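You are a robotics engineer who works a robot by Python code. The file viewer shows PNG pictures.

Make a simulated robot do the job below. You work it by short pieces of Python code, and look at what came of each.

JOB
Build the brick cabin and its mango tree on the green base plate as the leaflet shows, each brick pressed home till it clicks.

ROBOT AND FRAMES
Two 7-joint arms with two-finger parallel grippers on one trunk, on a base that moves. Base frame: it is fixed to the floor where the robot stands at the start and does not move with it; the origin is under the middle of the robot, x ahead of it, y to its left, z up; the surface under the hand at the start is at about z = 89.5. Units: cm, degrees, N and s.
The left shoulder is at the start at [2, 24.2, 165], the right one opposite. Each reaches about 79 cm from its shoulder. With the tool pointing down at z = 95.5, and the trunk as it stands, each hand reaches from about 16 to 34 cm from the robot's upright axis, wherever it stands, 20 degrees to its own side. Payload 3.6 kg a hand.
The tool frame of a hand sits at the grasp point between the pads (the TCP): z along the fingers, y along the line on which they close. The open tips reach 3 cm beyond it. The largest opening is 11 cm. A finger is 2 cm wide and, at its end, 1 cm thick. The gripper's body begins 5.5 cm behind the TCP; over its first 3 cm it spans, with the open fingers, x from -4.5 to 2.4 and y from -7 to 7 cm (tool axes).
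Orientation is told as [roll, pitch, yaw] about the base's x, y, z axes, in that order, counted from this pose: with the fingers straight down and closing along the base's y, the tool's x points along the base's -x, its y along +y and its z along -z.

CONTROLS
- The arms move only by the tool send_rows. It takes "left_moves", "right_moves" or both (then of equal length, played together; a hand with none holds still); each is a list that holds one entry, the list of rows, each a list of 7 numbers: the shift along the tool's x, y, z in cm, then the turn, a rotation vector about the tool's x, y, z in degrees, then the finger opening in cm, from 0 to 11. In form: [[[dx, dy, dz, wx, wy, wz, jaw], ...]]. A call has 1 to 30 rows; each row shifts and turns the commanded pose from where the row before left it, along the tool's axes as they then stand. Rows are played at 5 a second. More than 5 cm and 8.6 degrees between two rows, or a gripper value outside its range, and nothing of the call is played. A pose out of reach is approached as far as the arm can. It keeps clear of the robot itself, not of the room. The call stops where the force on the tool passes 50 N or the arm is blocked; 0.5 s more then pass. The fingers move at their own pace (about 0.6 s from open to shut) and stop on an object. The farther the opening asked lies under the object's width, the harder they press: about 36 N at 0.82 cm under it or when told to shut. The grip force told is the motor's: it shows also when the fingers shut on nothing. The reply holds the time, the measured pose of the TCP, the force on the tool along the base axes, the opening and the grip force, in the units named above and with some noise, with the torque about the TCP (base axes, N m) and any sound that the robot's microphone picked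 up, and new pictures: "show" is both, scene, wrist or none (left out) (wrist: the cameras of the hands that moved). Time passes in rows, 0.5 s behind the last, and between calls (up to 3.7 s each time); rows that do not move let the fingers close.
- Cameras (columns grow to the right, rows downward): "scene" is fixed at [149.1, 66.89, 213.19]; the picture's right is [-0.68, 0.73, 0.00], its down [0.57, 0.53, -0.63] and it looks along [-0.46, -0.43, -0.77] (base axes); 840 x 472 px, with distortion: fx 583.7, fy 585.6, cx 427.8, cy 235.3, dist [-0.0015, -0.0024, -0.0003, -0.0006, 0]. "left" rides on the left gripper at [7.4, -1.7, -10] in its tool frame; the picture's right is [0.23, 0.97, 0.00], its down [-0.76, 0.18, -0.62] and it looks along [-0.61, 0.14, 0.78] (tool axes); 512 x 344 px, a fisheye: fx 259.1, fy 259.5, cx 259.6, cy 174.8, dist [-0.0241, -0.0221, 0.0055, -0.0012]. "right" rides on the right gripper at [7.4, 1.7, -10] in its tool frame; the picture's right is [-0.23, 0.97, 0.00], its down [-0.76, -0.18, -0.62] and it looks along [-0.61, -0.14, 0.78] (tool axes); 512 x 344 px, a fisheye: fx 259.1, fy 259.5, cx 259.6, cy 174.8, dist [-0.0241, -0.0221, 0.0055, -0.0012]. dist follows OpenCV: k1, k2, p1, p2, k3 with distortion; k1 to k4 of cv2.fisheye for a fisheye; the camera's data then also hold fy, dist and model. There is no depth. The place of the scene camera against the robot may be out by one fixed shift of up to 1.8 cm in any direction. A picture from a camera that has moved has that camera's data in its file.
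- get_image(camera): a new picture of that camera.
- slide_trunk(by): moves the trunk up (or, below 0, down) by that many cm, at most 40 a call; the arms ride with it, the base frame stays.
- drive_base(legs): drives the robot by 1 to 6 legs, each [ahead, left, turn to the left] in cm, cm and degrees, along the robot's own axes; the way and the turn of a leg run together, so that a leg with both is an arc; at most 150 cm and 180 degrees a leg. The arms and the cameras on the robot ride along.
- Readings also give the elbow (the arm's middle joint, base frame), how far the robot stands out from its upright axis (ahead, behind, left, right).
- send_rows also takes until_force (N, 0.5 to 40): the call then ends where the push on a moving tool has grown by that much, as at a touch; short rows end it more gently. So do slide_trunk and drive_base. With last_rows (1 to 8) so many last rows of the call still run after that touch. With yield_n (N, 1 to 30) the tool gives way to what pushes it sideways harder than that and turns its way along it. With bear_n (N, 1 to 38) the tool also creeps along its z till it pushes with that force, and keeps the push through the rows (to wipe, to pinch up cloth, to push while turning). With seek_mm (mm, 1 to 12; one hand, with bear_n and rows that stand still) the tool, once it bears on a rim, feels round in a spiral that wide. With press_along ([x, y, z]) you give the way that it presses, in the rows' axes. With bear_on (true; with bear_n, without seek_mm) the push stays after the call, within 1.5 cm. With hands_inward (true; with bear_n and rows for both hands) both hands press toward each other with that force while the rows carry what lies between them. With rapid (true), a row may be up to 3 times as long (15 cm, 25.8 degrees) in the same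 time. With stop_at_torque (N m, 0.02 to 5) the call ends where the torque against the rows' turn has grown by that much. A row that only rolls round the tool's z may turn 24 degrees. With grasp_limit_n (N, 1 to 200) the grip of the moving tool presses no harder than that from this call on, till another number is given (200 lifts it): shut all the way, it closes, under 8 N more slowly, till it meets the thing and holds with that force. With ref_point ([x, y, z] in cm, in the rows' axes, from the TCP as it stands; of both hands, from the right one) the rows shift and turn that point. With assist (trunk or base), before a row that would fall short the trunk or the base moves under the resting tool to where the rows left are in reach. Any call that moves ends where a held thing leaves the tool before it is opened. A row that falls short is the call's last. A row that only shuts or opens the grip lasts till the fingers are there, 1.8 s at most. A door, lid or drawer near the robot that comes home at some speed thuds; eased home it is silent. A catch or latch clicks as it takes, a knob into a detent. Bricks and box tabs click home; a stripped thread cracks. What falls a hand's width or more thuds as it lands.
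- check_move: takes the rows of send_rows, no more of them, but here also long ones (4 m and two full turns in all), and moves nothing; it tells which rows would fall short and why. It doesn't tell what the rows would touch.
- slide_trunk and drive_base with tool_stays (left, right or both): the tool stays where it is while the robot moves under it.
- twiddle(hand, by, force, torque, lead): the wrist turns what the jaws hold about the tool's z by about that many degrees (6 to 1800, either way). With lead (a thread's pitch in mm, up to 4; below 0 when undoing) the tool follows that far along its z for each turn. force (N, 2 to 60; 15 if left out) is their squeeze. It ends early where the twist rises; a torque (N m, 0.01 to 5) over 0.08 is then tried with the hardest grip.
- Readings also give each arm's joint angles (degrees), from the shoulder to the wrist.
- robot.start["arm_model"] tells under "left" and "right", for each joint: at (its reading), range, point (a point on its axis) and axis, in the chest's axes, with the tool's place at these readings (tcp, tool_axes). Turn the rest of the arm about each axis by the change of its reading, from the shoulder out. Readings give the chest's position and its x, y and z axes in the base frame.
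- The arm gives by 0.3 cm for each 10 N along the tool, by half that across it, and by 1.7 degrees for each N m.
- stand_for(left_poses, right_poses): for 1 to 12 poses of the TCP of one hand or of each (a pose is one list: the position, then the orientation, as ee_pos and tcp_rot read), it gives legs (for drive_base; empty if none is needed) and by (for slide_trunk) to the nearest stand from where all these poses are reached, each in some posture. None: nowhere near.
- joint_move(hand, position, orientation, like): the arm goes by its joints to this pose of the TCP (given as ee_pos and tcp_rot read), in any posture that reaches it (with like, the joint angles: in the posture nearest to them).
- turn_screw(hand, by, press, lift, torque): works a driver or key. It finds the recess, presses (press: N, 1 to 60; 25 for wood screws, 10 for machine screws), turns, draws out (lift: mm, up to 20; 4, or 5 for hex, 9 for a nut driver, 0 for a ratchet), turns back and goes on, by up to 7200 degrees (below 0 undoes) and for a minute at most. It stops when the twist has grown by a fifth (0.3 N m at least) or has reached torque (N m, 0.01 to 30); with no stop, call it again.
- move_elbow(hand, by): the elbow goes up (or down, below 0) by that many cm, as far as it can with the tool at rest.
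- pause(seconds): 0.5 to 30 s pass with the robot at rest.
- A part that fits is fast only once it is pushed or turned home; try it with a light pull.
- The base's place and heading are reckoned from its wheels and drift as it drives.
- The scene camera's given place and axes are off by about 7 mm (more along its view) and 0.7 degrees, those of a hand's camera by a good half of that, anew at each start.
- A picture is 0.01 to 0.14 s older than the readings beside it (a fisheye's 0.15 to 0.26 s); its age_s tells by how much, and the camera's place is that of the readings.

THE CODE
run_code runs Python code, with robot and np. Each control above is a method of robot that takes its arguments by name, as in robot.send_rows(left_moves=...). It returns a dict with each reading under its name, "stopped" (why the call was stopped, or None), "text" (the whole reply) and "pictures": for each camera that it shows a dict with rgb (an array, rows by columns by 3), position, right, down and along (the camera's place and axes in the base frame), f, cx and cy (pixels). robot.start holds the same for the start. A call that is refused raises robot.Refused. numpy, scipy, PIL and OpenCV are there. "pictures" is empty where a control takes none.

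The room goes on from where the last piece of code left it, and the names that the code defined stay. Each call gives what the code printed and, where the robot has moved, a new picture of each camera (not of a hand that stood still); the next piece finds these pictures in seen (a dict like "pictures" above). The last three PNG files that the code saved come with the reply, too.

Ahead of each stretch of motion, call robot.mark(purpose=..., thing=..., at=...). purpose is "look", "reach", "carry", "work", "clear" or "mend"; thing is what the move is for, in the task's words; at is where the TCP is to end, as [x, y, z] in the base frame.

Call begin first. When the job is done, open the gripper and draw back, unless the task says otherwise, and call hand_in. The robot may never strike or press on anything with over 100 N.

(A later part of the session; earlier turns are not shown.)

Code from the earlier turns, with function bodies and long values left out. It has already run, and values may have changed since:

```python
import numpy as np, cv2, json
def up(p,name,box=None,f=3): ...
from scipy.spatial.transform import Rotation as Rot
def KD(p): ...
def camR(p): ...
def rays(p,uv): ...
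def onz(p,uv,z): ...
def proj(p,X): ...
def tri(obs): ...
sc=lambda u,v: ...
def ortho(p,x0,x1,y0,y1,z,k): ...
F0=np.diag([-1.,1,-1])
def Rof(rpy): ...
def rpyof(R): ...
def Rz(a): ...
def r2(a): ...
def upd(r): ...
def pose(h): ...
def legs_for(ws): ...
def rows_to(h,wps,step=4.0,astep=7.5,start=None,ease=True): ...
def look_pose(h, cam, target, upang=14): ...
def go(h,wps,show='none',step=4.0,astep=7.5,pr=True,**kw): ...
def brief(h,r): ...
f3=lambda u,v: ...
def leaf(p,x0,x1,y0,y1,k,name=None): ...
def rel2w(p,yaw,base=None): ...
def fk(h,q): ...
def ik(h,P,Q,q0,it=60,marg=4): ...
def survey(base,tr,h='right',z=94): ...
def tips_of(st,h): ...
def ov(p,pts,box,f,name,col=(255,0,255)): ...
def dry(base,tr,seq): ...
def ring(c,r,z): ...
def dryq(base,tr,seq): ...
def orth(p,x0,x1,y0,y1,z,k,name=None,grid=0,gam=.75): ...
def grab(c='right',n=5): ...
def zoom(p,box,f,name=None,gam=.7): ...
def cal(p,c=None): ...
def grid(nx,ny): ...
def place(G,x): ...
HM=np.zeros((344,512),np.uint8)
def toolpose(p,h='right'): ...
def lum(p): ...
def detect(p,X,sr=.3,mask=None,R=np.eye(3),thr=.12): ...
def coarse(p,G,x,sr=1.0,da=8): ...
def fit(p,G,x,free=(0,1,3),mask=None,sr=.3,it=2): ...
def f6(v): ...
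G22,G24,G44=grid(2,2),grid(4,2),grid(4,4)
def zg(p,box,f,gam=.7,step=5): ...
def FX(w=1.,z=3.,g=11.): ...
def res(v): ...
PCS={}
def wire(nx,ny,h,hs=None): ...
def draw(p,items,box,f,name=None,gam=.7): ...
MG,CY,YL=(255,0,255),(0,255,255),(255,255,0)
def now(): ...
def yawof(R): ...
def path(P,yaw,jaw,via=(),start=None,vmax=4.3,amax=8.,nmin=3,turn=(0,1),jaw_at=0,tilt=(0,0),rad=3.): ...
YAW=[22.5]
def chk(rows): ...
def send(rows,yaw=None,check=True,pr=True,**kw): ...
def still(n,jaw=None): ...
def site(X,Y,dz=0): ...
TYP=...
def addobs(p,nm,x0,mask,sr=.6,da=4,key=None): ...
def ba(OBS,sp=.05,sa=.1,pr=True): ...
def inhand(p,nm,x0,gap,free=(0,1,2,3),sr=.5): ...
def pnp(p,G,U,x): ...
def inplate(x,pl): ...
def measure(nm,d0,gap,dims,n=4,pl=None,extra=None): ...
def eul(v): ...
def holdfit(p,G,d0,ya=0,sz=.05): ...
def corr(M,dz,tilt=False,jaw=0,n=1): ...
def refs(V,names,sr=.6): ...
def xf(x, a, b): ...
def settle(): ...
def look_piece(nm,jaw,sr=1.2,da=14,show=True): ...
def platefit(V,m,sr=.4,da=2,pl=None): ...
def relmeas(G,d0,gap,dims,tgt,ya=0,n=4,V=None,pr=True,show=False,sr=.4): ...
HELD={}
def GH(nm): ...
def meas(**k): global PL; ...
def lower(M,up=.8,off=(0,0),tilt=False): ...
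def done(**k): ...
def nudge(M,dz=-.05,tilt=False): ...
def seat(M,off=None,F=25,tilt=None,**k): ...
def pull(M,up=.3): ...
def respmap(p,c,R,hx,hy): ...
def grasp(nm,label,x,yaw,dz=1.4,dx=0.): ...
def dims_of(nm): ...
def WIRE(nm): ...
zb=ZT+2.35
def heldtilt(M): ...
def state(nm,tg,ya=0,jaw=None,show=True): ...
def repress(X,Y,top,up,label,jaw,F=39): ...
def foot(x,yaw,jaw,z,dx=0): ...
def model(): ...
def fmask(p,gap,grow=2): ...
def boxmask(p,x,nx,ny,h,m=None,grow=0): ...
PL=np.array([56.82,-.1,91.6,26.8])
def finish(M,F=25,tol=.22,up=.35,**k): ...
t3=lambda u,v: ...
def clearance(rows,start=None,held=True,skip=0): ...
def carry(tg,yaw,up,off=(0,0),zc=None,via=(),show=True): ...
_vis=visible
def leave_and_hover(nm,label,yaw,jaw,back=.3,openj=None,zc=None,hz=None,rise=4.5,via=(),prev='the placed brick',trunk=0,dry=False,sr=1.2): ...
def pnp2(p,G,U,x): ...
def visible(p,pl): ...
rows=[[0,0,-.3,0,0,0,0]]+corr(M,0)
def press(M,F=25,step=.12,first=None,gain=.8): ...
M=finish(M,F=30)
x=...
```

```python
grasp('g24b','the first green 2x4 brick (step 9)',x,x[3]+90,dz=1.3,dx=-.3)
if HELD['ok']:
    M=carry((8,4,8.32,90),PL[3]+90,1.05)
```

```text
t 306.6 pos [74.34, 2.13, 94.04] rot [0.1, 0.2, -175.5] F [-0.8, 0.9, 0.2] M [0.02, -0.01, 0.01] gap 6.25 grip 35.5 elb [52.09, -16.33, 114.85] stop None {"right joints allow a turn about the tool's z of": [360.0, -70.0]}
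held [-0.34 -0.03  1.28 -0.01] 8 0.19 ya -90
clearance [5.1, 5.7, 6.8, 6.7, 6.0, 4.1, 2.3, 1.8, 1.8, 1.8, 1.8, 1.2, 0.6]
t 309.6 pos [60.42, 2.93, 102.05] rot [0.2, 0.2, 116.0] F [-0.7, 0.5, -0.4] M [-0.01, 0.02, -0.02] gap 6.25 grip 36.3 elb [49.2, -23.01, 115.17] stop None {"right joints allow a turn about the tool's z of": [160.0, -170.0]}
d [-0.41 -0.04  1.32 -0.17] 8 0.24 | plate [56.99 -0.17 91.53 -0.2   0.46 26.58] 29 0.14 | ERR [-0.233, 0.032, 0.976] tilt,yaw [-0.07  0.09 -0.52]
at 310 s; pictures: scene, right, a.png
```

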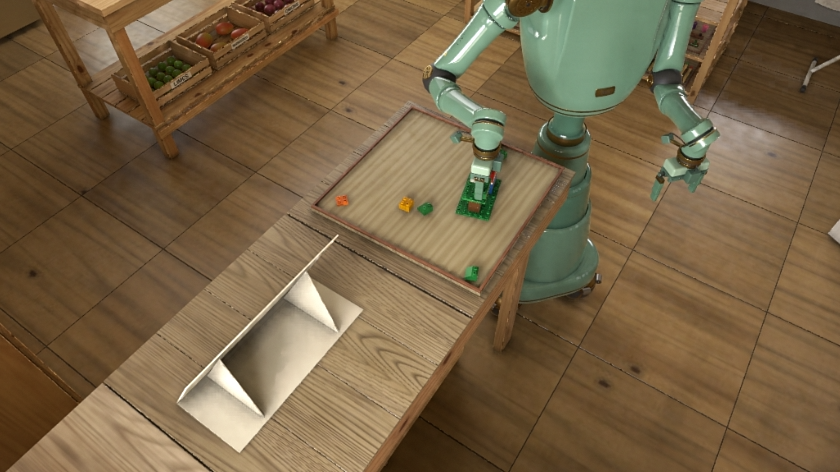

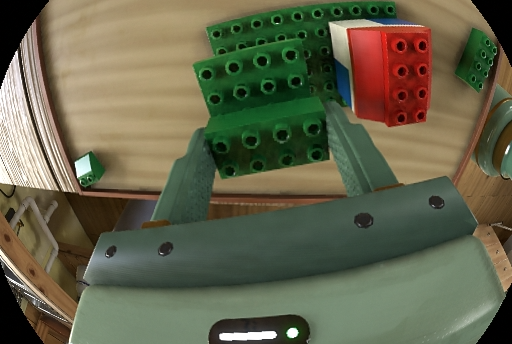

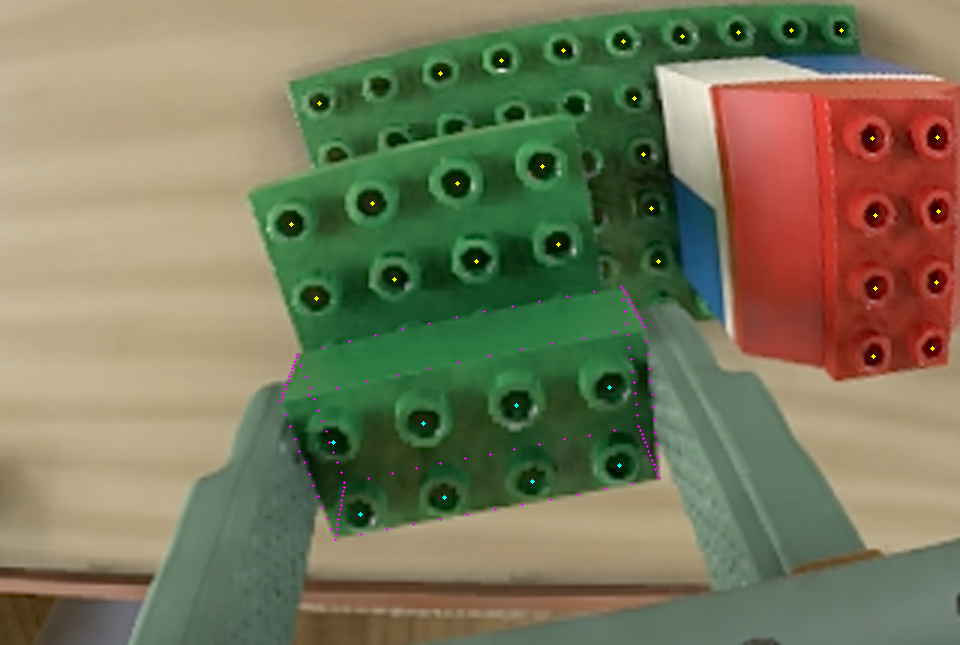

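```python
def outline(V,d,name=None,box=(190,85,345,190),f=9):
    P,R=toolpose(V); nm=HELD['nm']; Rb=R@F0@Rz(HELD['ya']); W=WIRE(nm)@Rb.T+P+R@d
    return draw(V,[(W,MG),(GH(nm)@Rb.T+P+R@d,CY)],box,f,name,gam=.55)
outline(HELD['V'],np.array([-.34,-.035,1.28]),'a.png'); outline(M['V'],np.array([-.34,-.035,1.28]),'b.png');
```

```text
at 310 s; pictures: a.png, b.png
```

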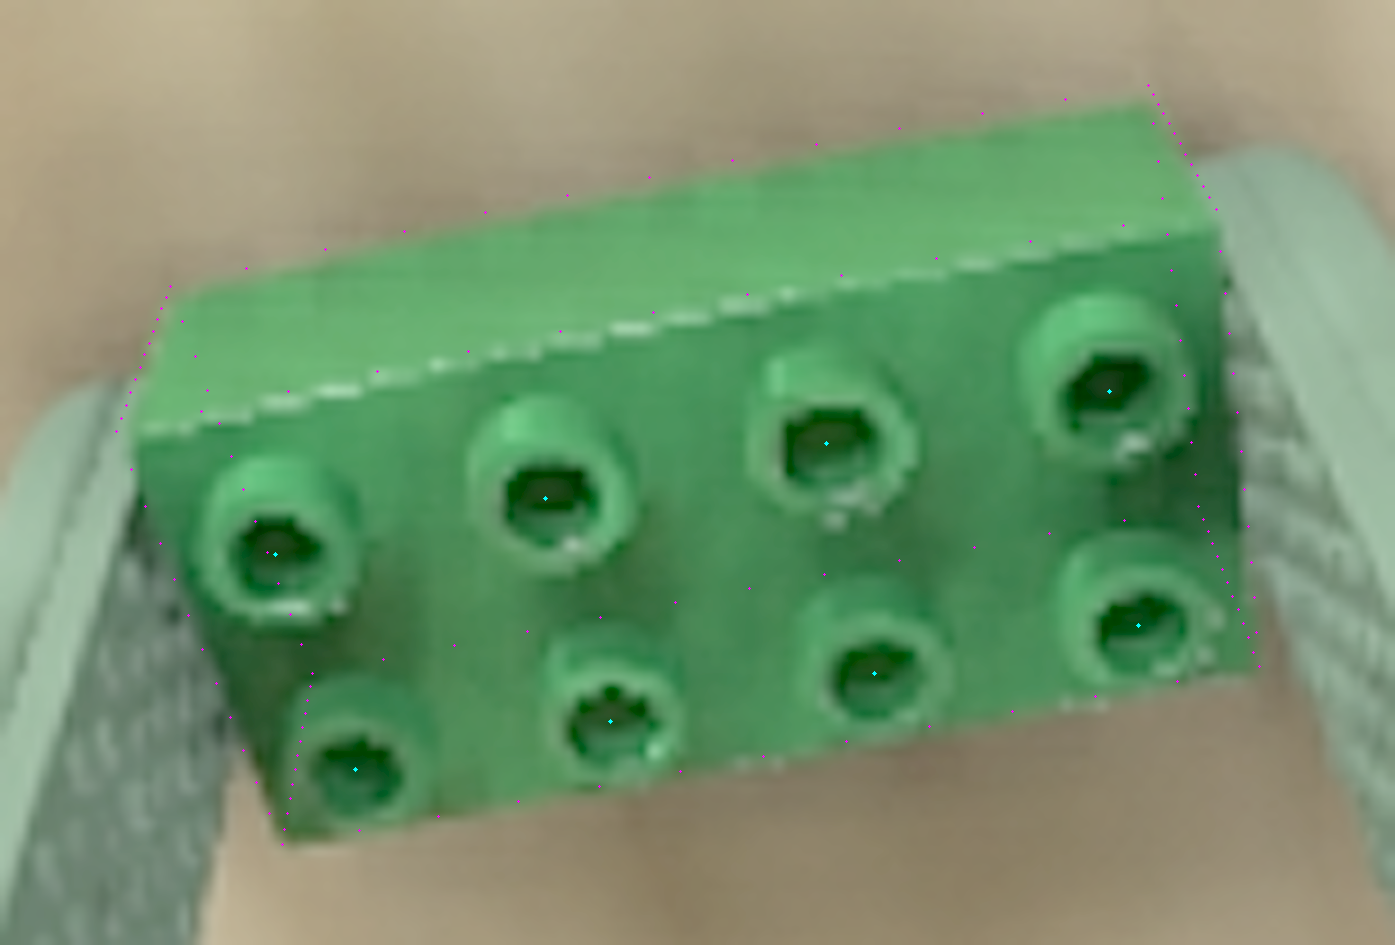

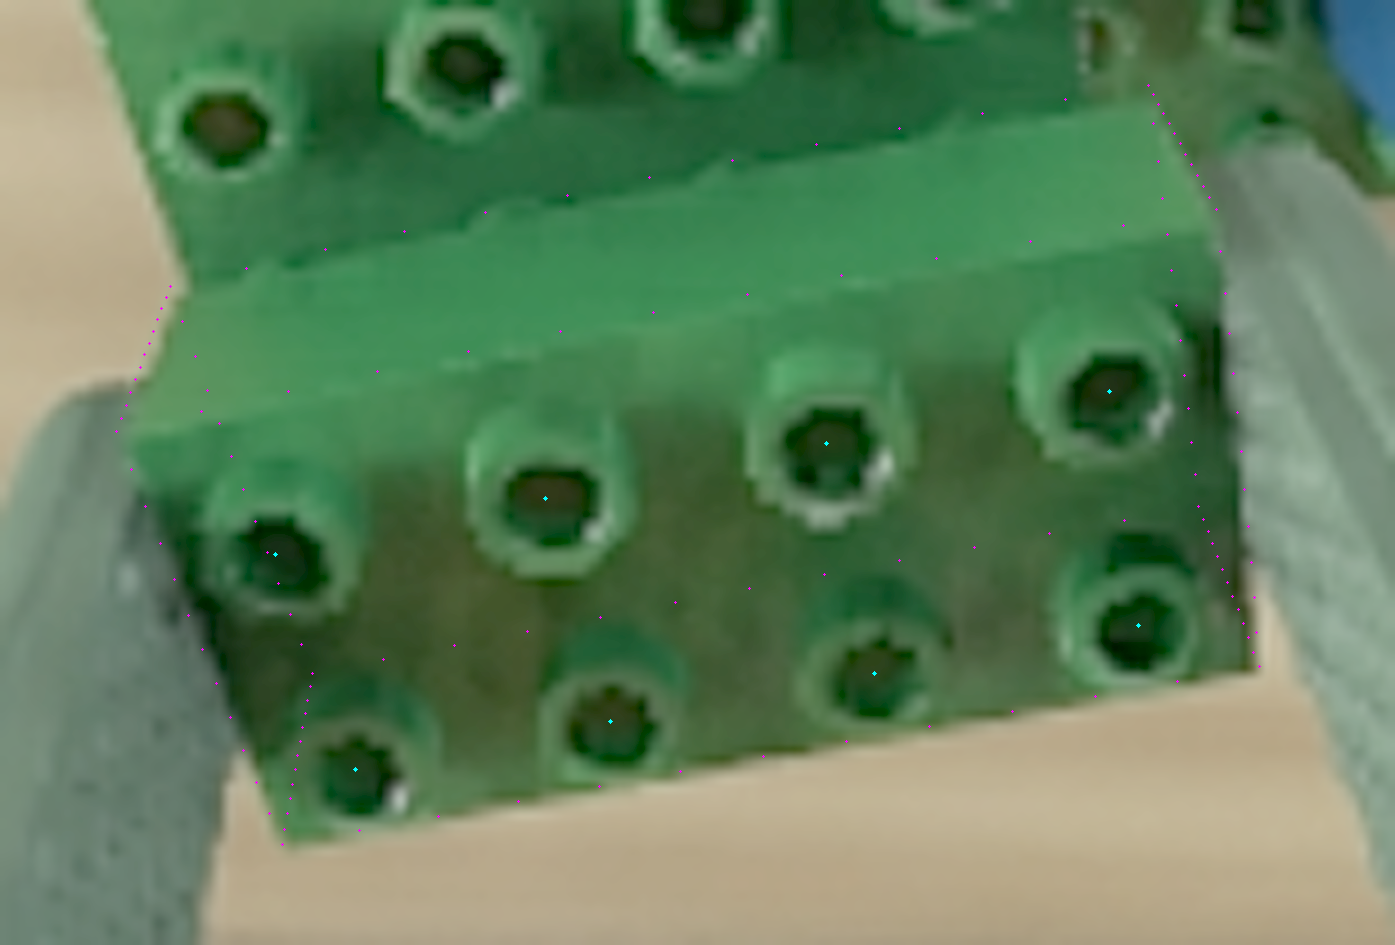

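```python
HELD['d']=np.array([-.4,-.035,1.32])
M=nudge(M,dz=-.3)
M=seat(M,F=40)
```

```text
d [-0.42 -0.04  1.33 -0.17] 8 0.24 | plate [57.05 -0.28 91.61 -0.16  0.31 26.44] 29 0.15 | ERR [0.027, 0.003, 0.747] tilt,yaw [-0.02  0.02  0.02]
press: heard click | stop stopped in row 20 (right hand): th F [2.2, -0.2, 2.8] pos [60.84, 3.12, 100.93] gap 6.25
d [-0.46 -0.05  1.29 -0.21] 8 0.18 | plate [57.43 -0.3  91.53 -0.39 -0.1  26.51] 29 0.18 | ERR [0.028, 0.097, -0.056] tilt,yaw [ 0.01 -0.37 -0.13]
pull: F [0.28, -0.23, -1.61] None None [60.84, 3.14, 101.09]
d [-0.45 -0.05  1.29 -0.21] 8 0.19 | plate [57.3  -0.34 91.6  -0.51 -0.16 26.51] 29 0.18 | ERR [0.019, 0.097, -0.045] tilt,yaw [ 0.27 -0.53 -0.04]
holds True rose 0.08
{'X': 8, 'Y': 4, 'nx': 4, 'ny': 2, 'h': 1.92, 'top': 8.32}
at 317 s; pictures: scene, right
```

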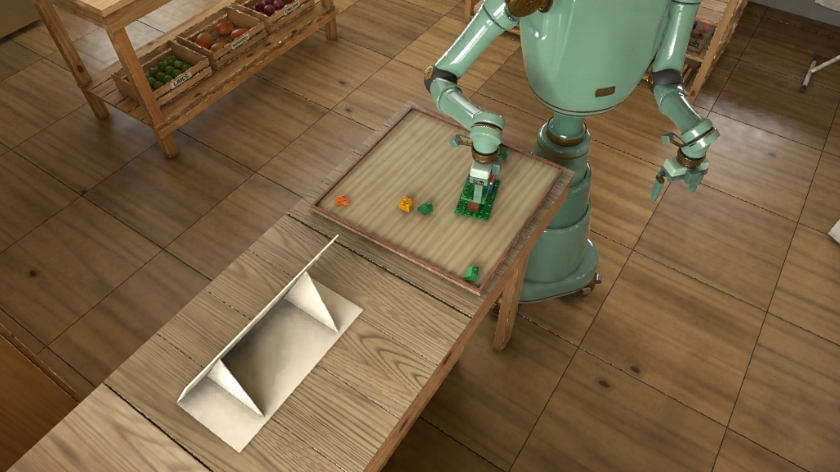

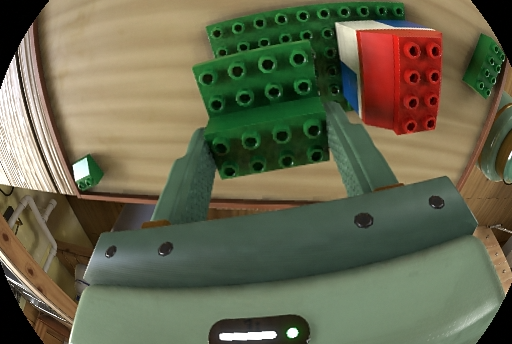

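```python
def parts(V,groups,gap,m=None):
    m=fmask(V,gap,2) if m is None else m
    Gv=_vis(V,PL); base=Gv[(Gv[:,2]<.1)|(Gv[:,0]<0)].copy(); base[base[:,2]>1,2]+=.04
    x,I_,U_,e=fit(V,base,PL,(0,1,2,3),m,.35,3); w,e=pnp2(V,base[I_],U_,x); Rp=eul(w[3:]); print('base',w,len(I_),round(e,2))
    for nm,G in groups.items():
        c=G.mean(0); x0=np.r_[Rp@c+w[:3],w[5]]; y,J_,W_,e=fit(V,G-c,x0,(0,1,2,3),HM,.35,3); u,e=pnp(V,(G-c)[J_],W_,y)
        print(nm,'off(level fit)',np.round(Rp.T@(y[:3]-w[:3])-c,3),'free',np.round(Rp.T@(u[:3]-w[:3])-c,3),'tilt',Rot.from_matrix(Rp.T@eul(u[3:])).as_euler('xyz',degrees=True),len(J_),round(e,2))
gp=grid(4,2)+[4.8,-1.6,6.4]; gb=grid(4,2)+[4.8,1.6,8.32]
V=grab(n=6); parts(V,dict(plate_near=gp,brick=gb),6.4,boxmask(V,M['xh'],4,2,1.92,fmask(V,6.4,4)))
outline(V,M['d'],'a.png',box=(185,30,345,190),f=7);
```

```text
base [57.31 -0.34 91.61 -0.29 -0.09 26.32] 22 0.17
plate_near off(level fit) [-0.01  0.05  0.  ] free [-0.01  0.04  0.03] tilt [-2.1  -0.23  0.14] 8 0.08
brick off(level fit) [ 0.01  0.13 -0.06] free [ 0.01  0.14 -0.07] tilt [1.06 0.22 0.06] 8 0.17
at 317 s; pictures: a.png
```

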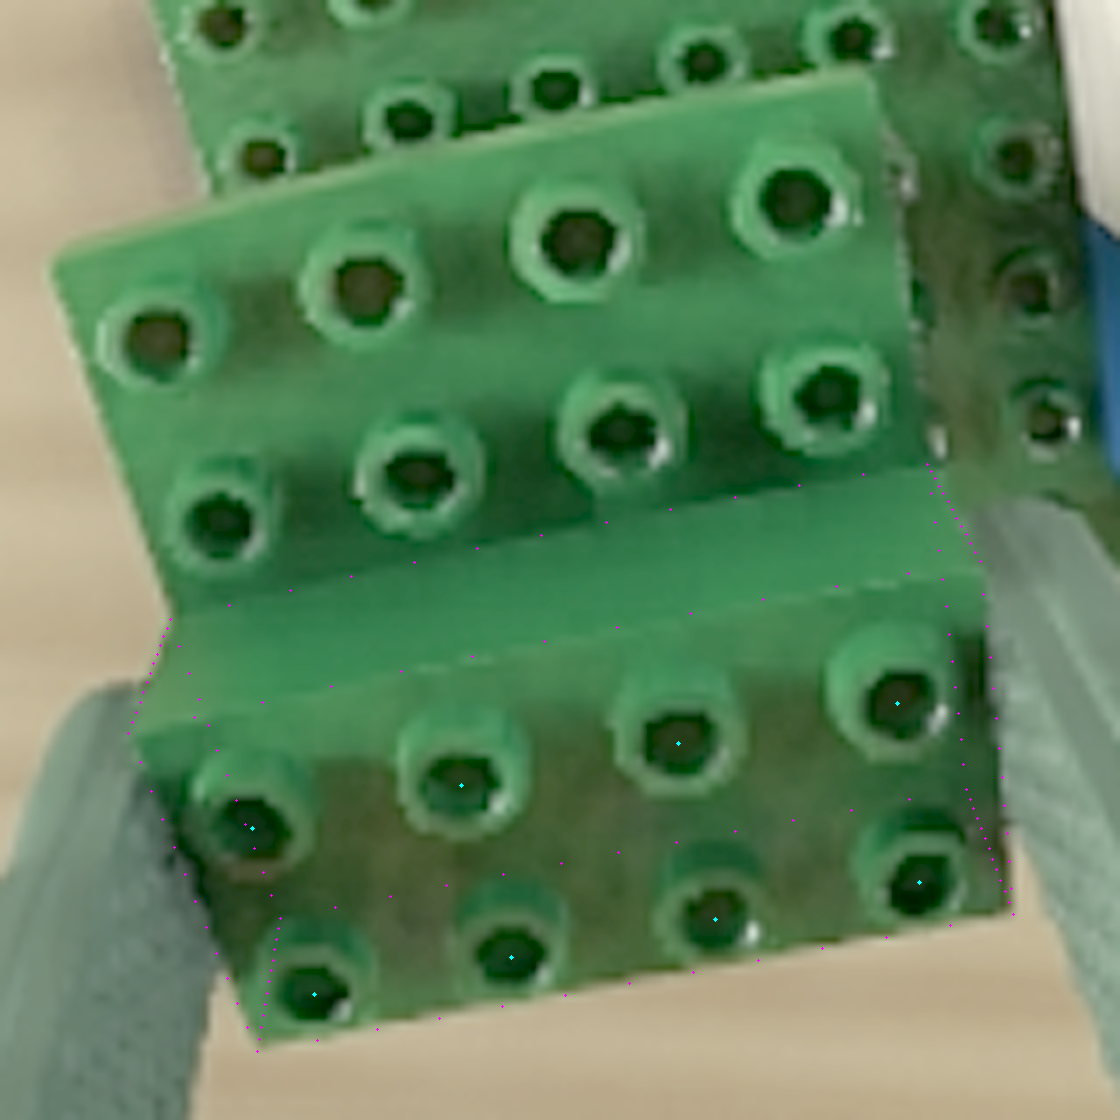

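```python
PL=np.array([57.3,-.32,91.55,26.4])
def dry_pick(nm,yaw,dtr,zc,via=()):
    P,R=now(); x=PCS[nm]; o=np.array([0,0,-dtr]); t=site(8,2,8.32)+[0,0,1.3]
    pts=[(np.r_[P[:2],zc],YAW[0])]+[(np.r_[v,zc],(YAW[0]+yaw)/2) for v in via]+[(np.r_[x[:2],zc],yaw),(np.r_[x[:2],97.2],yaw),(np.r_[x[:2],94.1],yaw),(np.r_[x[:2],105],yaw),(t+[0,0,4.1],116.4),(t,116.4)]
    rows=rows_to('right',[(p+o,Rof([0,0,y]),8) for p,y in pts],step=200,astep=179,start=(P,R)); return chk(rows)
for yw in(176.6,-3.4):
    for dtr in(0,4,7,10): print(yw,dtr,dry_pick('g24a',yw,dtr,104.5)[:200])
```

```text
176.6 0 right hand would fall short: row 2, 3, 5, 6 (row 2: joint 4 at its end (1 is at the shoulder); short by 11.4 cm and 29.0 degrees; another posture of the arm reaches the last pose; with assist the robo
176.6 4 right hand would fall short: row 2, 5, 6 (row 2: joint 4 at its end (1 is at the shoulder); short by 6.7 cm and 17.0 degrees; another posture of the arm reaches the last pose; with assist the robot lo
176.6 7 right hand would fall short: row 5 (row 5: joint 4 at its end (1 is at the shoulder); short by 0.9 cm and 0.0 degrees; another posture of the arm reaches the last pose; with assist the robot looks for
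176.6 10 every row is in reach
-3.4 0 right hand would fall short: row 2, 3, 5, 6 (row 2: joint 4 at its end (1 is at the shoulder); short by 11.2 cm and 57.0 degrees; another posture of the arm reaches the last pose; with assist the robo
-3.4 4 right hand would fall short: row 2, 5, 6 (row 2: joint 4 at its end (1 is at the shoulder); short by 6.7 cm and 35.0 degrees; another posture of the arm reaches the last pose; with assist the robot lo
-3.4 7 right hand would fall short: row 2, 5, 6 (row 2: joint 4 at its end (1 is at the shoulder); short by 0.6 cm and 3.0 degrees; another posture of the arm reaches the last pose; with assist the robot loo
-3.4 10 every row is in reach
at 317 s; pictures: scene
```

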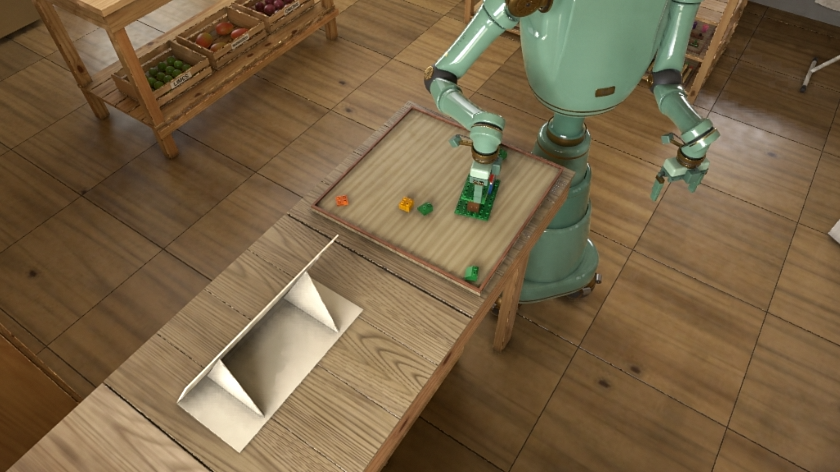

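```python
P,R=now()
robot.mark(purpose='clear',thing='the first green 2x4 brick',at=(P+[0,0,9.8]).tolist())
send([[0,0,.22,0,0,0,0]]+still(1,8.3),check=False)
r=upd(robot.slide_trunk(by=10)); brief('right',r)
x=PCS['g24a']; hz=x[2]+4.4
rows=path([x[0],x[1],hz],176.6,8.3,via=[[x[0]+1.5,x[1],104.5],[x[0],x[1],101]],turn=(0,.85),rad=3)
c=clearance(rows,held=False); print(c,chk(rows))
if min(c)>1.5:
    robot.mark(purpose='reach',thing='the second green 2x4 brick (step 9)',at=[x[0],x[1],hz-3.1])
    send(rows,yaw=176.6); settle(); V,x,n,e=look_piece('g24a',8.3)
```

```text
t 317.5 pos [60.77, 3.11, 100.94] rot [0.1, 0.0, 116.7] F [-0.2, -0.5, 0.1] M [0.04, -0.02, 0.04] gap 8.28 grip 0.1 elb [49.04, -22.77, 114.95] stop None {"right joints allow a turn about the tool's z of": [170.0, -170.0]}
t 319.3 pos [60.78, 3.04, 110.9] rot [0.2, 0.0, 116.6] F [-0.2, 0.1, 0.2] M [-0.01, 0.0, -0.01] gap 8.28 grip 0.1 elb [59.85, -24.49, 138.77] stop None {}
[7.4, 6.7, 5.8, 5.2, 5.2, 4.3, 4.5, 6.1, 6.8, 7.3, 7.4] every row is in reach
t 321.7 pos [39.76, -7.77, 97.4] rot [-0.1, 0.0, 176.6] F [-0.6, -0.5, -0.2] M [0.0, 0.02, 0.01] gap 8.28 grip 0.2 elb [52.46, -28.75, 132.02] stop None {"right joints allow a turn about the tool's z of": [220.0, -190.0]}
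g24a [40.13 -7.65 92.86 86.9 ] 8 0.11 moved [-0.02  0.22  0.03  0.3 ] in tool [0.11 0.04 4.63]
at 322 s; pictures: scene, right, left, a.png
```

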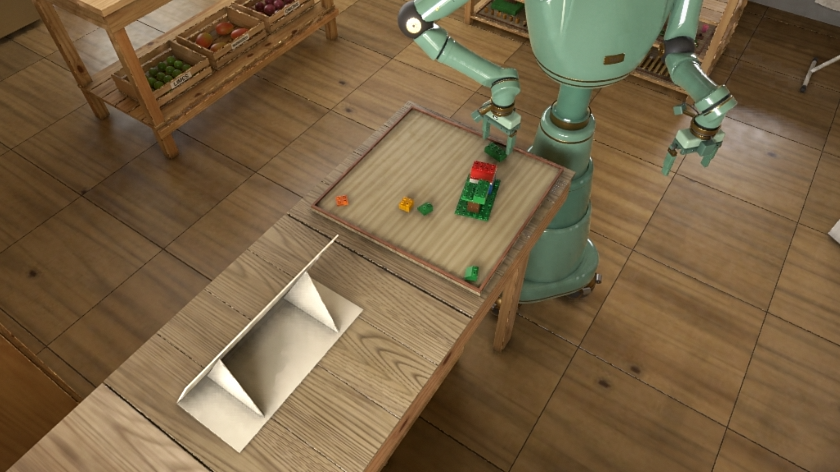

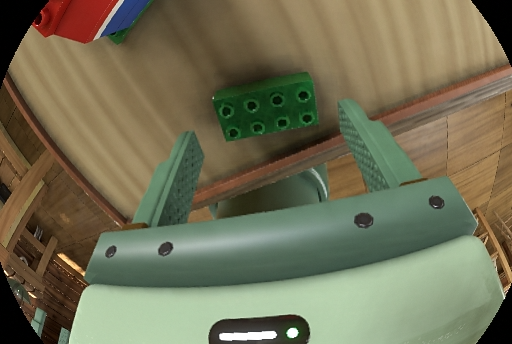

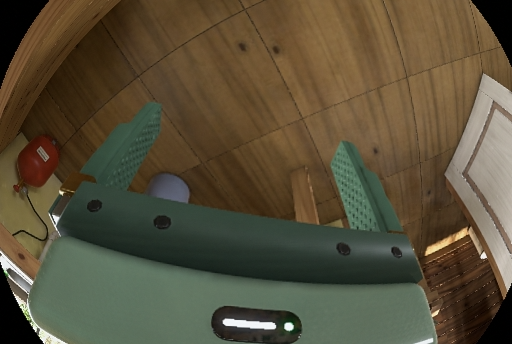

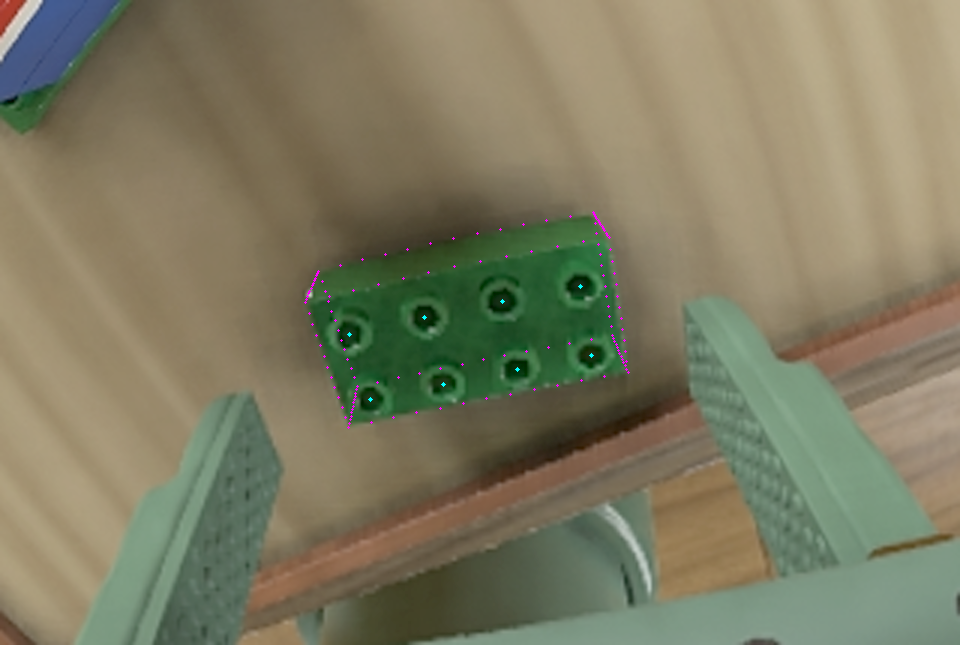

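```python
grasp('g24a','the second green 2x4 brick (step 9)',x,x[3]+90,dz=1.3,dx=.45)
if HELD['ok']:
    M=carry((8,2,8.32,90),PL[3]+90,2.8,off=(0,-.25),zc=104.8)
```

```text
t 324.3 pos [39.38, -7.76, 93.99] rot [0.0, 0.2, 176.6] F [-0.2, -0.4, 0.6] M [0.06, 0.04, 0.03] gap 6.28 grip 36.0 elb [50.85, -28.34, 129.99] stop None {"right joints allow a turn about the tool's z of": [200.0, -190.0]}
held [ 0.39 -0.04  1.23  0.34] 8 0.2 ya -90
clearance [6.3, 7.4, 7.3, 6.9, 4.0, 2.6, 2.6, 1.5, 1.3, 1.2, 0.5]
t 326.9 pos [61.87, 0.37, 103.8] rot [0.3, -0.3, 116.6] F [-0.6, -0.1, -0.1] M [0.02, -0.01, -0.01] gap 6.28 grip 36.2 elb [57.59, -25.2, 135.91] stop None {"right joints allow a turn about the tool's z of": [220.0, -160.0]}
d [ 0.39 -0.04  1.23  0.04] 8 0.26 | plate [57.25 -0.28 91.53 -0.33  0.2  26.72] 25 0.24 | ERR [-0.271, -0.395, 2.789] tilt,yaw [ 0.02 -0.56 -0.02]
at 327 s; pictures: scene, right, a.png
```

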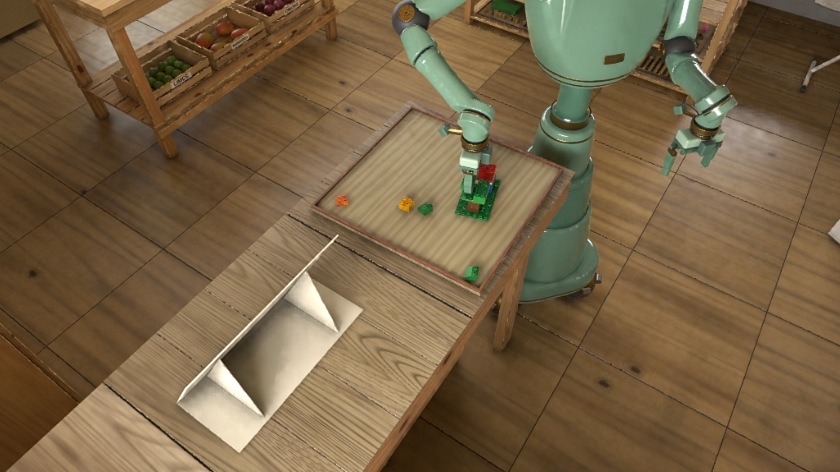

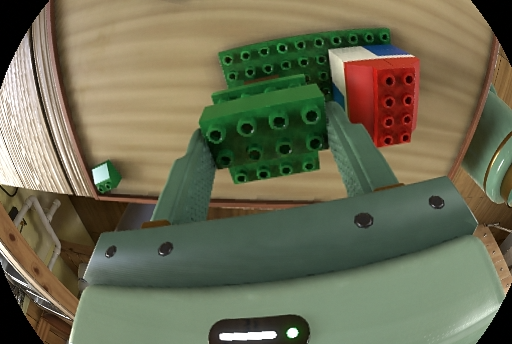

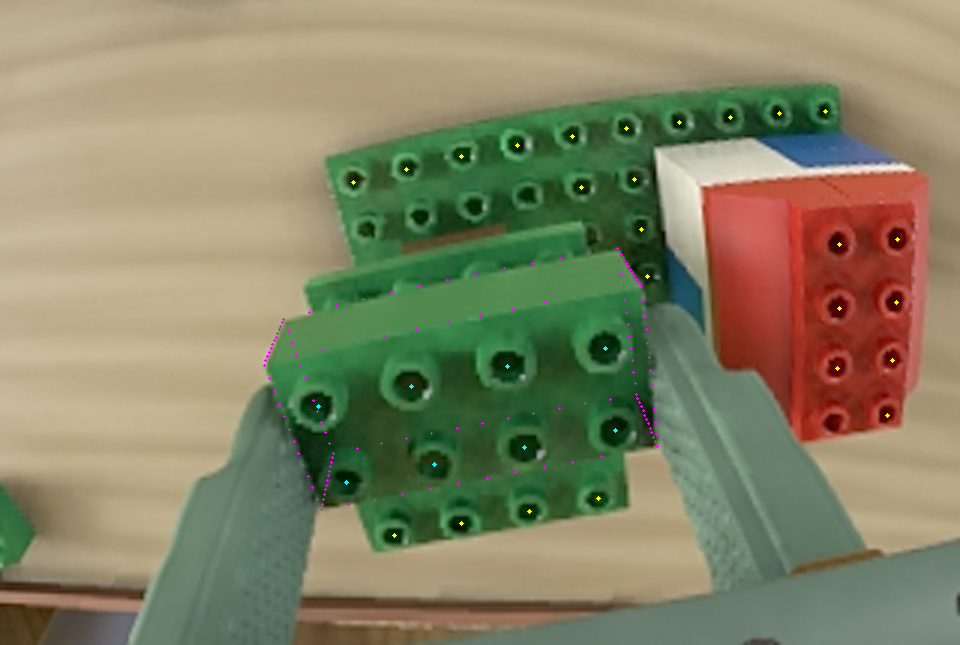

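```python
M=lower(M,up=.78,off=(0,-.1))
V=M['V']; parts(V,dict(brick=gb),6.4,boxmask(V,M['xh'],4,2,1.92,fmask(V,6.4,4)))
M=meas(V=V,show=True,pr=False)
```

```text
d [ 0.39 -0.04  1.23  0.04] 8 0.25 | plate [57.42 -0.33 91.49 -0.37  0.12 26.76] 27 0.26 | ERR [0.056, -0.27, 0.691] tilt,yaw [ 0.05 -0.56 -0.05]
base [57.41 -0.32 91.45 -0.14  0.09 26.45] 21 0.14
brick off(level fit) [0.01 0.08 0.04] free [0.01 0.07 0.05] tilt [-0.85  0.26  0.06] 8 0.09
at 329 s; pictures: scene, right, a.png
```

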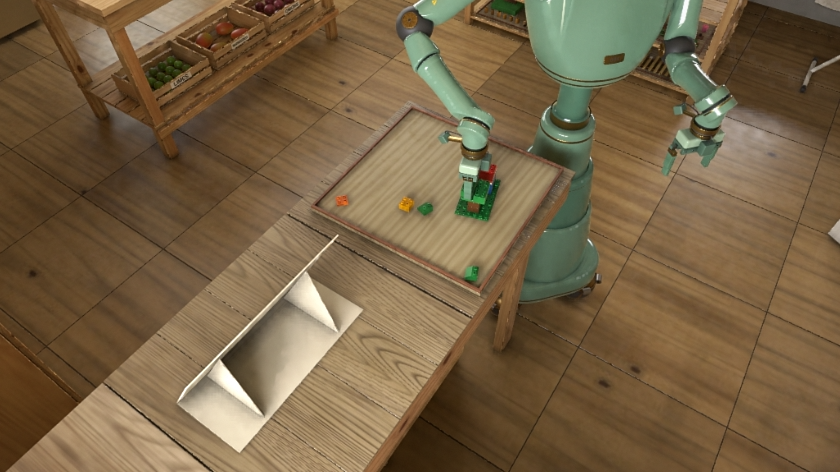

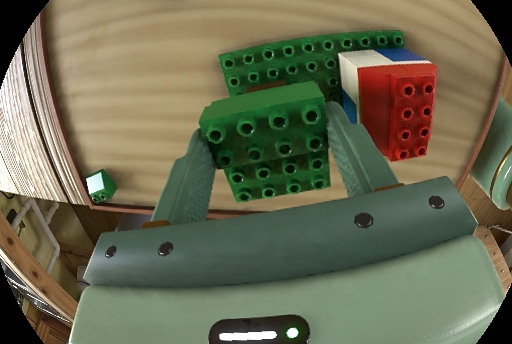

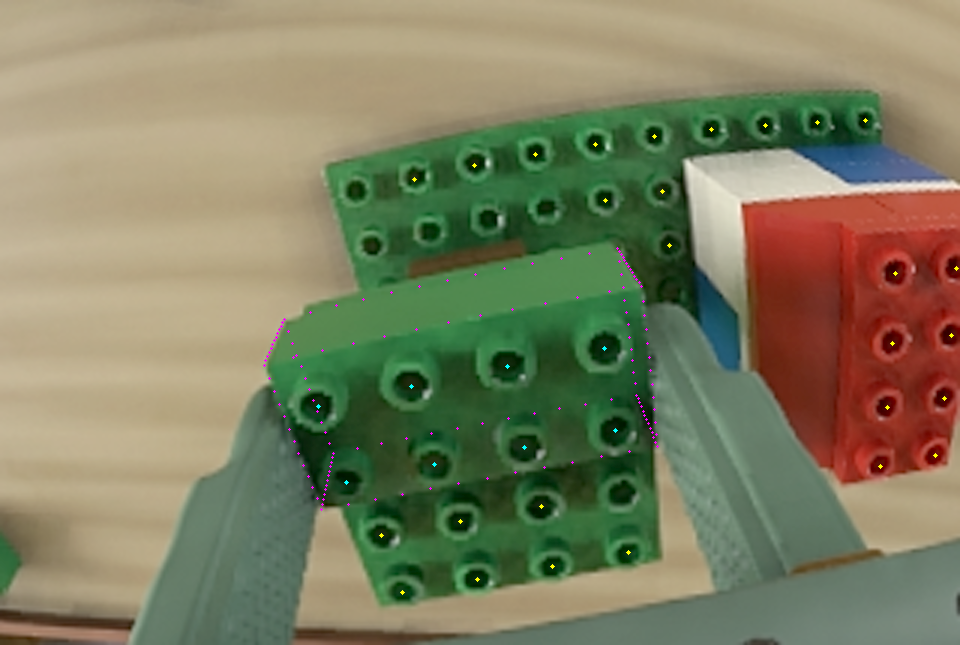

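```python
M=nudge(M,dz=-.02)
if np.hypot(*M['err'][:2])>.1: M=nudge(M,dz=-.02)
M=finish(M,F=40,tol=.11,up=.42)
```

```text
d [ 0.39 -0.04  1.23  0.05] 8 0.25 | plate [57.31 -0.2  91.62 -0.43  0.23 26.68] 29 0.29 | ERR [0.029, -0.084, 0.76] tilt,yaw [ 0.02 -0.7  -0.02]
press: heard click | stop stopped in row 19 (right hand): th F [0.7, 0.3, 2.0] pos [62.15, 1.03, 100.81] gap 6.28
d [ 0.39 -0.04  1.21  0.09] 8 0.22 | plate [57.41 -0.21 91.59 -0.08  0.2  26.82] 28 0.18 | ERR [0.001, 0.053, -0.065] tilt,yaw [-0.04 -0.27 -0.04]
pull: F [0.24, -0.19, -1.64] None None [62.23, 1.02, 101.22]
d [ 0.39 -0.04  1.21  0.08] 8 0.23 | plate [57.62  0.04 91.72  0.04 -0.23 26.85] 29 0.28 | ERR [-0.019, 0.037, -0.03] tilt,yaw [ 0.32 -0.21 -0.2 ]
holds True rose 0.19
{'X': 8, 'Y': 2, 'nx': 4, 'ny': 2, 'h': 1.92, 'top': 8.32}
at 336 s; pictures: scene, right
```

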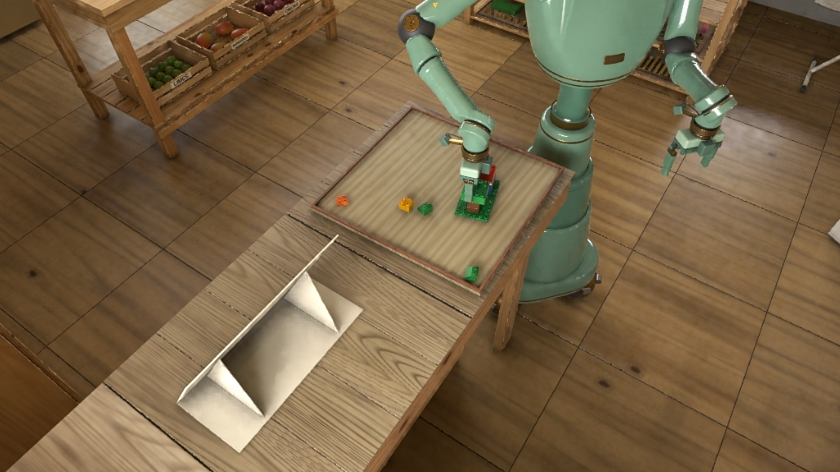

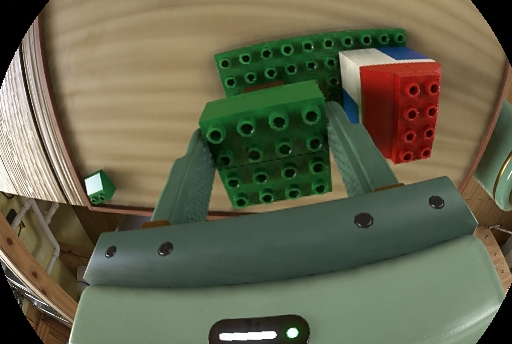

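```python
def look_piece(nm,jaw,sr=1.2,da=14,show=True):
    V=grab(n=4); G=TYP[nm][0]; few=len(G)==2
    x=coarse(V,G,PCS[nm],.7 if few else sr,6 if few else da); x,I_,U_,e=fit(V,G,x,(0,1,3) if few else (0,1,2,3),None if len(G)<=4 else HM,.35,2); P,R=toolpose(V)
    print(nm,x,len(I_),round(e,2),'moved',x-PCS[nm],'in tool',R.T@(x[:3]-P))
    if show: draw(V,[(place(WIRE(nm),x),MG),(place(G,x),CY)],(110,0,430,215),3,'a.png')
    return V,x,len(I_),e
V,x,n,e=leave_and_hover('gs1','the first green slope (step 10)',82.8,5.0,back=.3,prev='the second green 2x4 brick',rise=4.2)
```

```text
clearance [0.7, 0.7, 0.7, 1.1, 3.6, 6.0, 4.6, 3.8] every row is in reach
t 338.5 pos [70.93, -8.15, 97.19] rot [0.2, 0.1, 83.1] F [-0.3, 0.4, -0.2] M [0.0, 0.03, 0.03] gap 4.97 grip 0.1 elb [56.21, -25.89, 134.4] stop None {"right joints allow a turn about the tool's z of": [180.0, -160.0]}
gs1 [ 71.14  -8.04  92.83 -97.3 ] 2 0.01 moved [ 0.03  0.09  0.   -0.12] in tool [-0.24 -0.16  4.37]
at 339 s; pictures: scene, right, a.png
```

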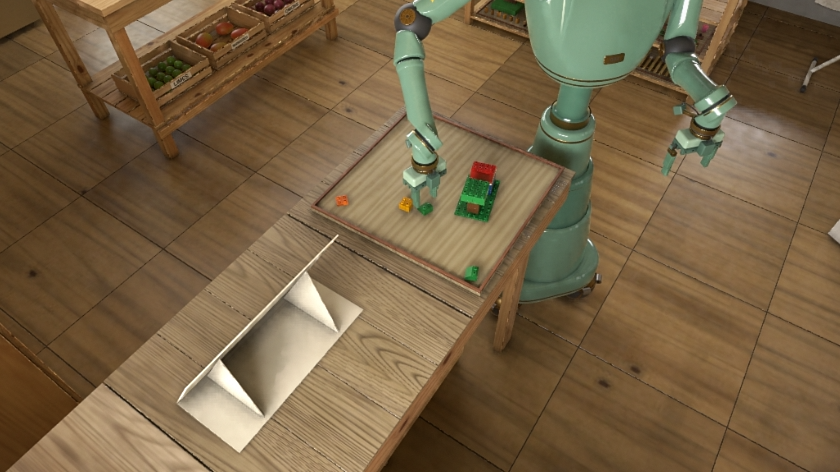

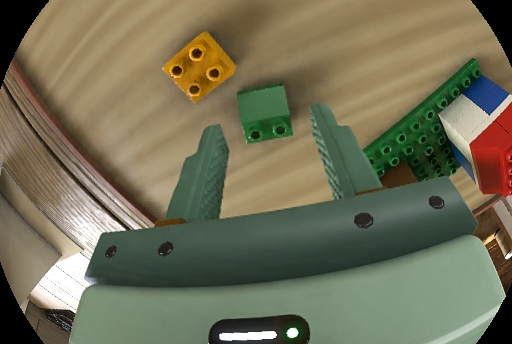

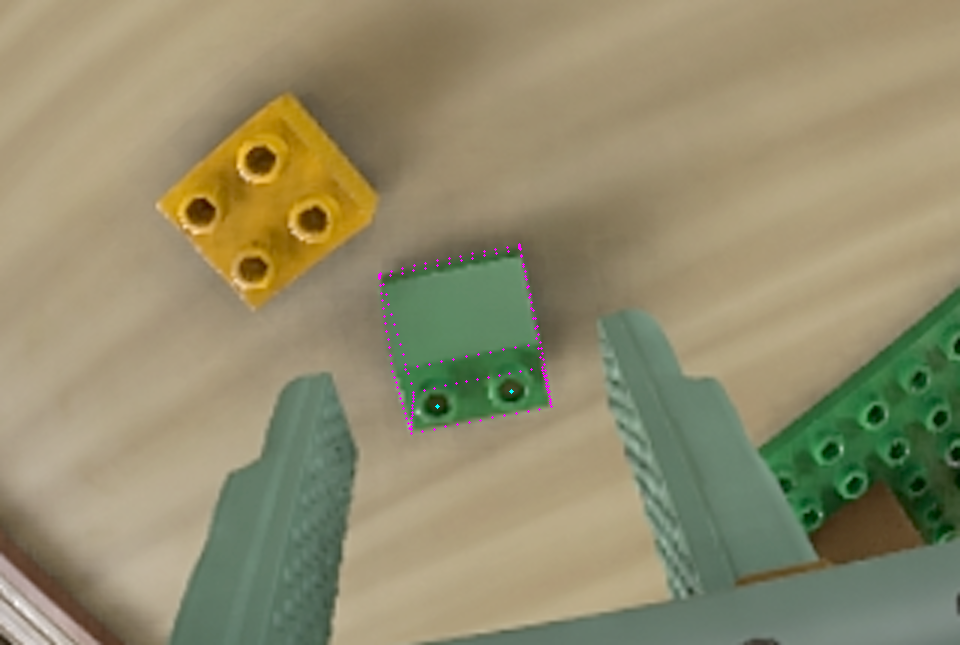

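```python
xy=fit(V,G22,coarse(V,G22,PCS['ye'],.6,4),(0,1,2,3))[0]; print('yellow',xy)
grasp('gs1','the first green slope (step 10)',x,x[3]+180,dz=1.62,dx=.2)
Vg=HELD['V']; xy=fit(Vg,G22,coarse(Vg,G22,xy,.6,4),(0,1,2,3))[0]; P,R=toolpose(Vg); print('yellow',xy,'depth by yellow',P[2]-xy[2],'by floor',P[2]-zb)
outline(Vg,HELD['d'],'a.png',box=(215,85,315,180),f=10);
```

```text
yellow [ 73.82 -12.55  92.7   16.24]
t 340.6 pos [70.93, -7.96, 94.5] rot [-0.2, 0.0, 82.5] F [-0.1, -0.7, 1.4] M [0.01, 0.01, 0.0] gap 3.07 grip 35.8 elb [55.46, -24.6, 131.94] stop None {"right joints allow a turn about the tool's z of": [190.0, -160.0]}
held [-0.05 -0.04  1.7   0.07] 2 0.1 ya -180
yellow [ 73.83 -12.56  92.84  16.09] depth by yellow 1.6748757163288133 by floor 1.6863678249835488
at 341 s; pictures: scene, right, a.png
```

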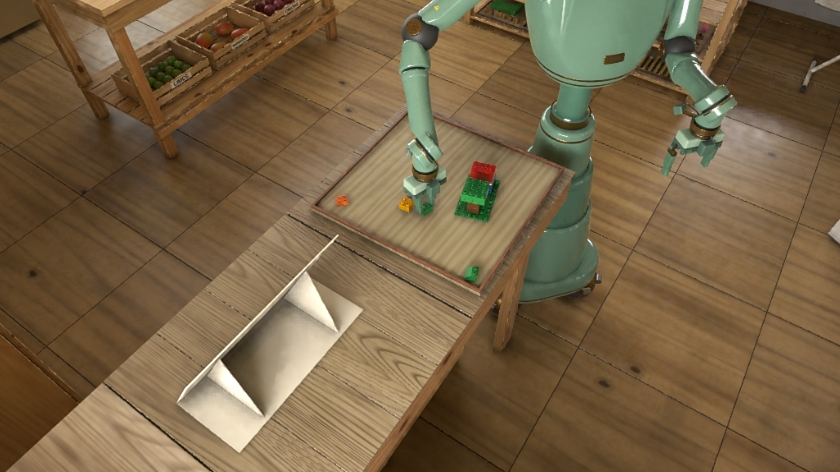

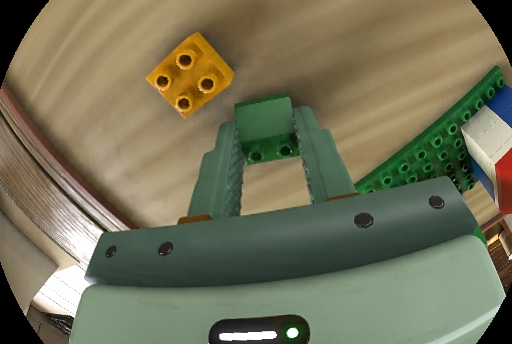

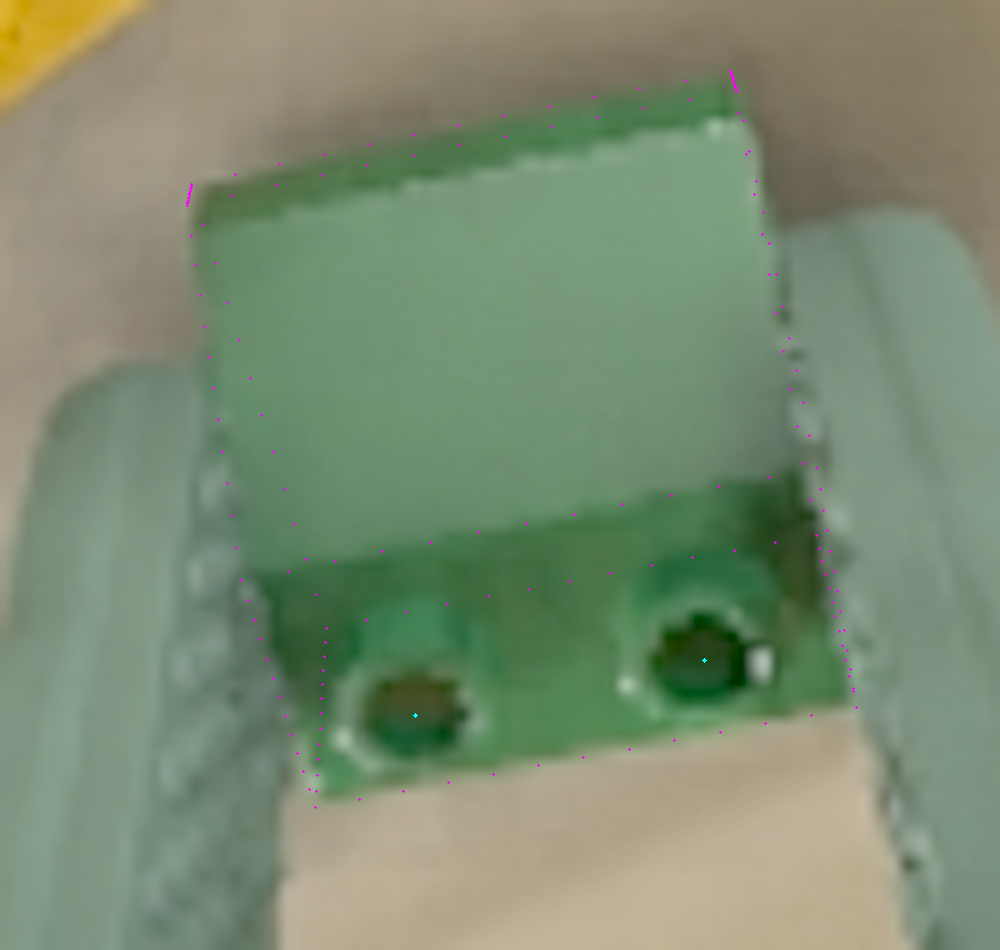

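```python
PL=np.array([57.45,-.15,91.55,26.6])
M=carry((7,3,10.24,0),PL[3],1.05)
```

```text
clearance [2.4, 3.3, 5.3, 7.2, 6.4, 4.3, 2.5, 1.8, 1.8, 1.4, 0.6]
t 343.2 pos [59.99, 1.49, 104.55] rot [0.1, 0.0, 26.8] F [-0.8, -0.3, 0.3] M [0.01, 0.03, -0.02] gap 3.07 grip 35.9 elb [57.15, -24.98, 134.48] stop None {"right joints allow a turn about the tool's z of": [90.0, -260.0]}
d [-0.07 -0.05  1.7   0.15] 2 0.06 | plate [57.51 -0.12 91.66 -0.03  0.21 26.68] 10 0.17 | ERR [-0.092, 0.38, 0.928] tilt,yaw [ 0.25 -0.2   0.33]
at 344 s; pictures: scene, right, a.png
```

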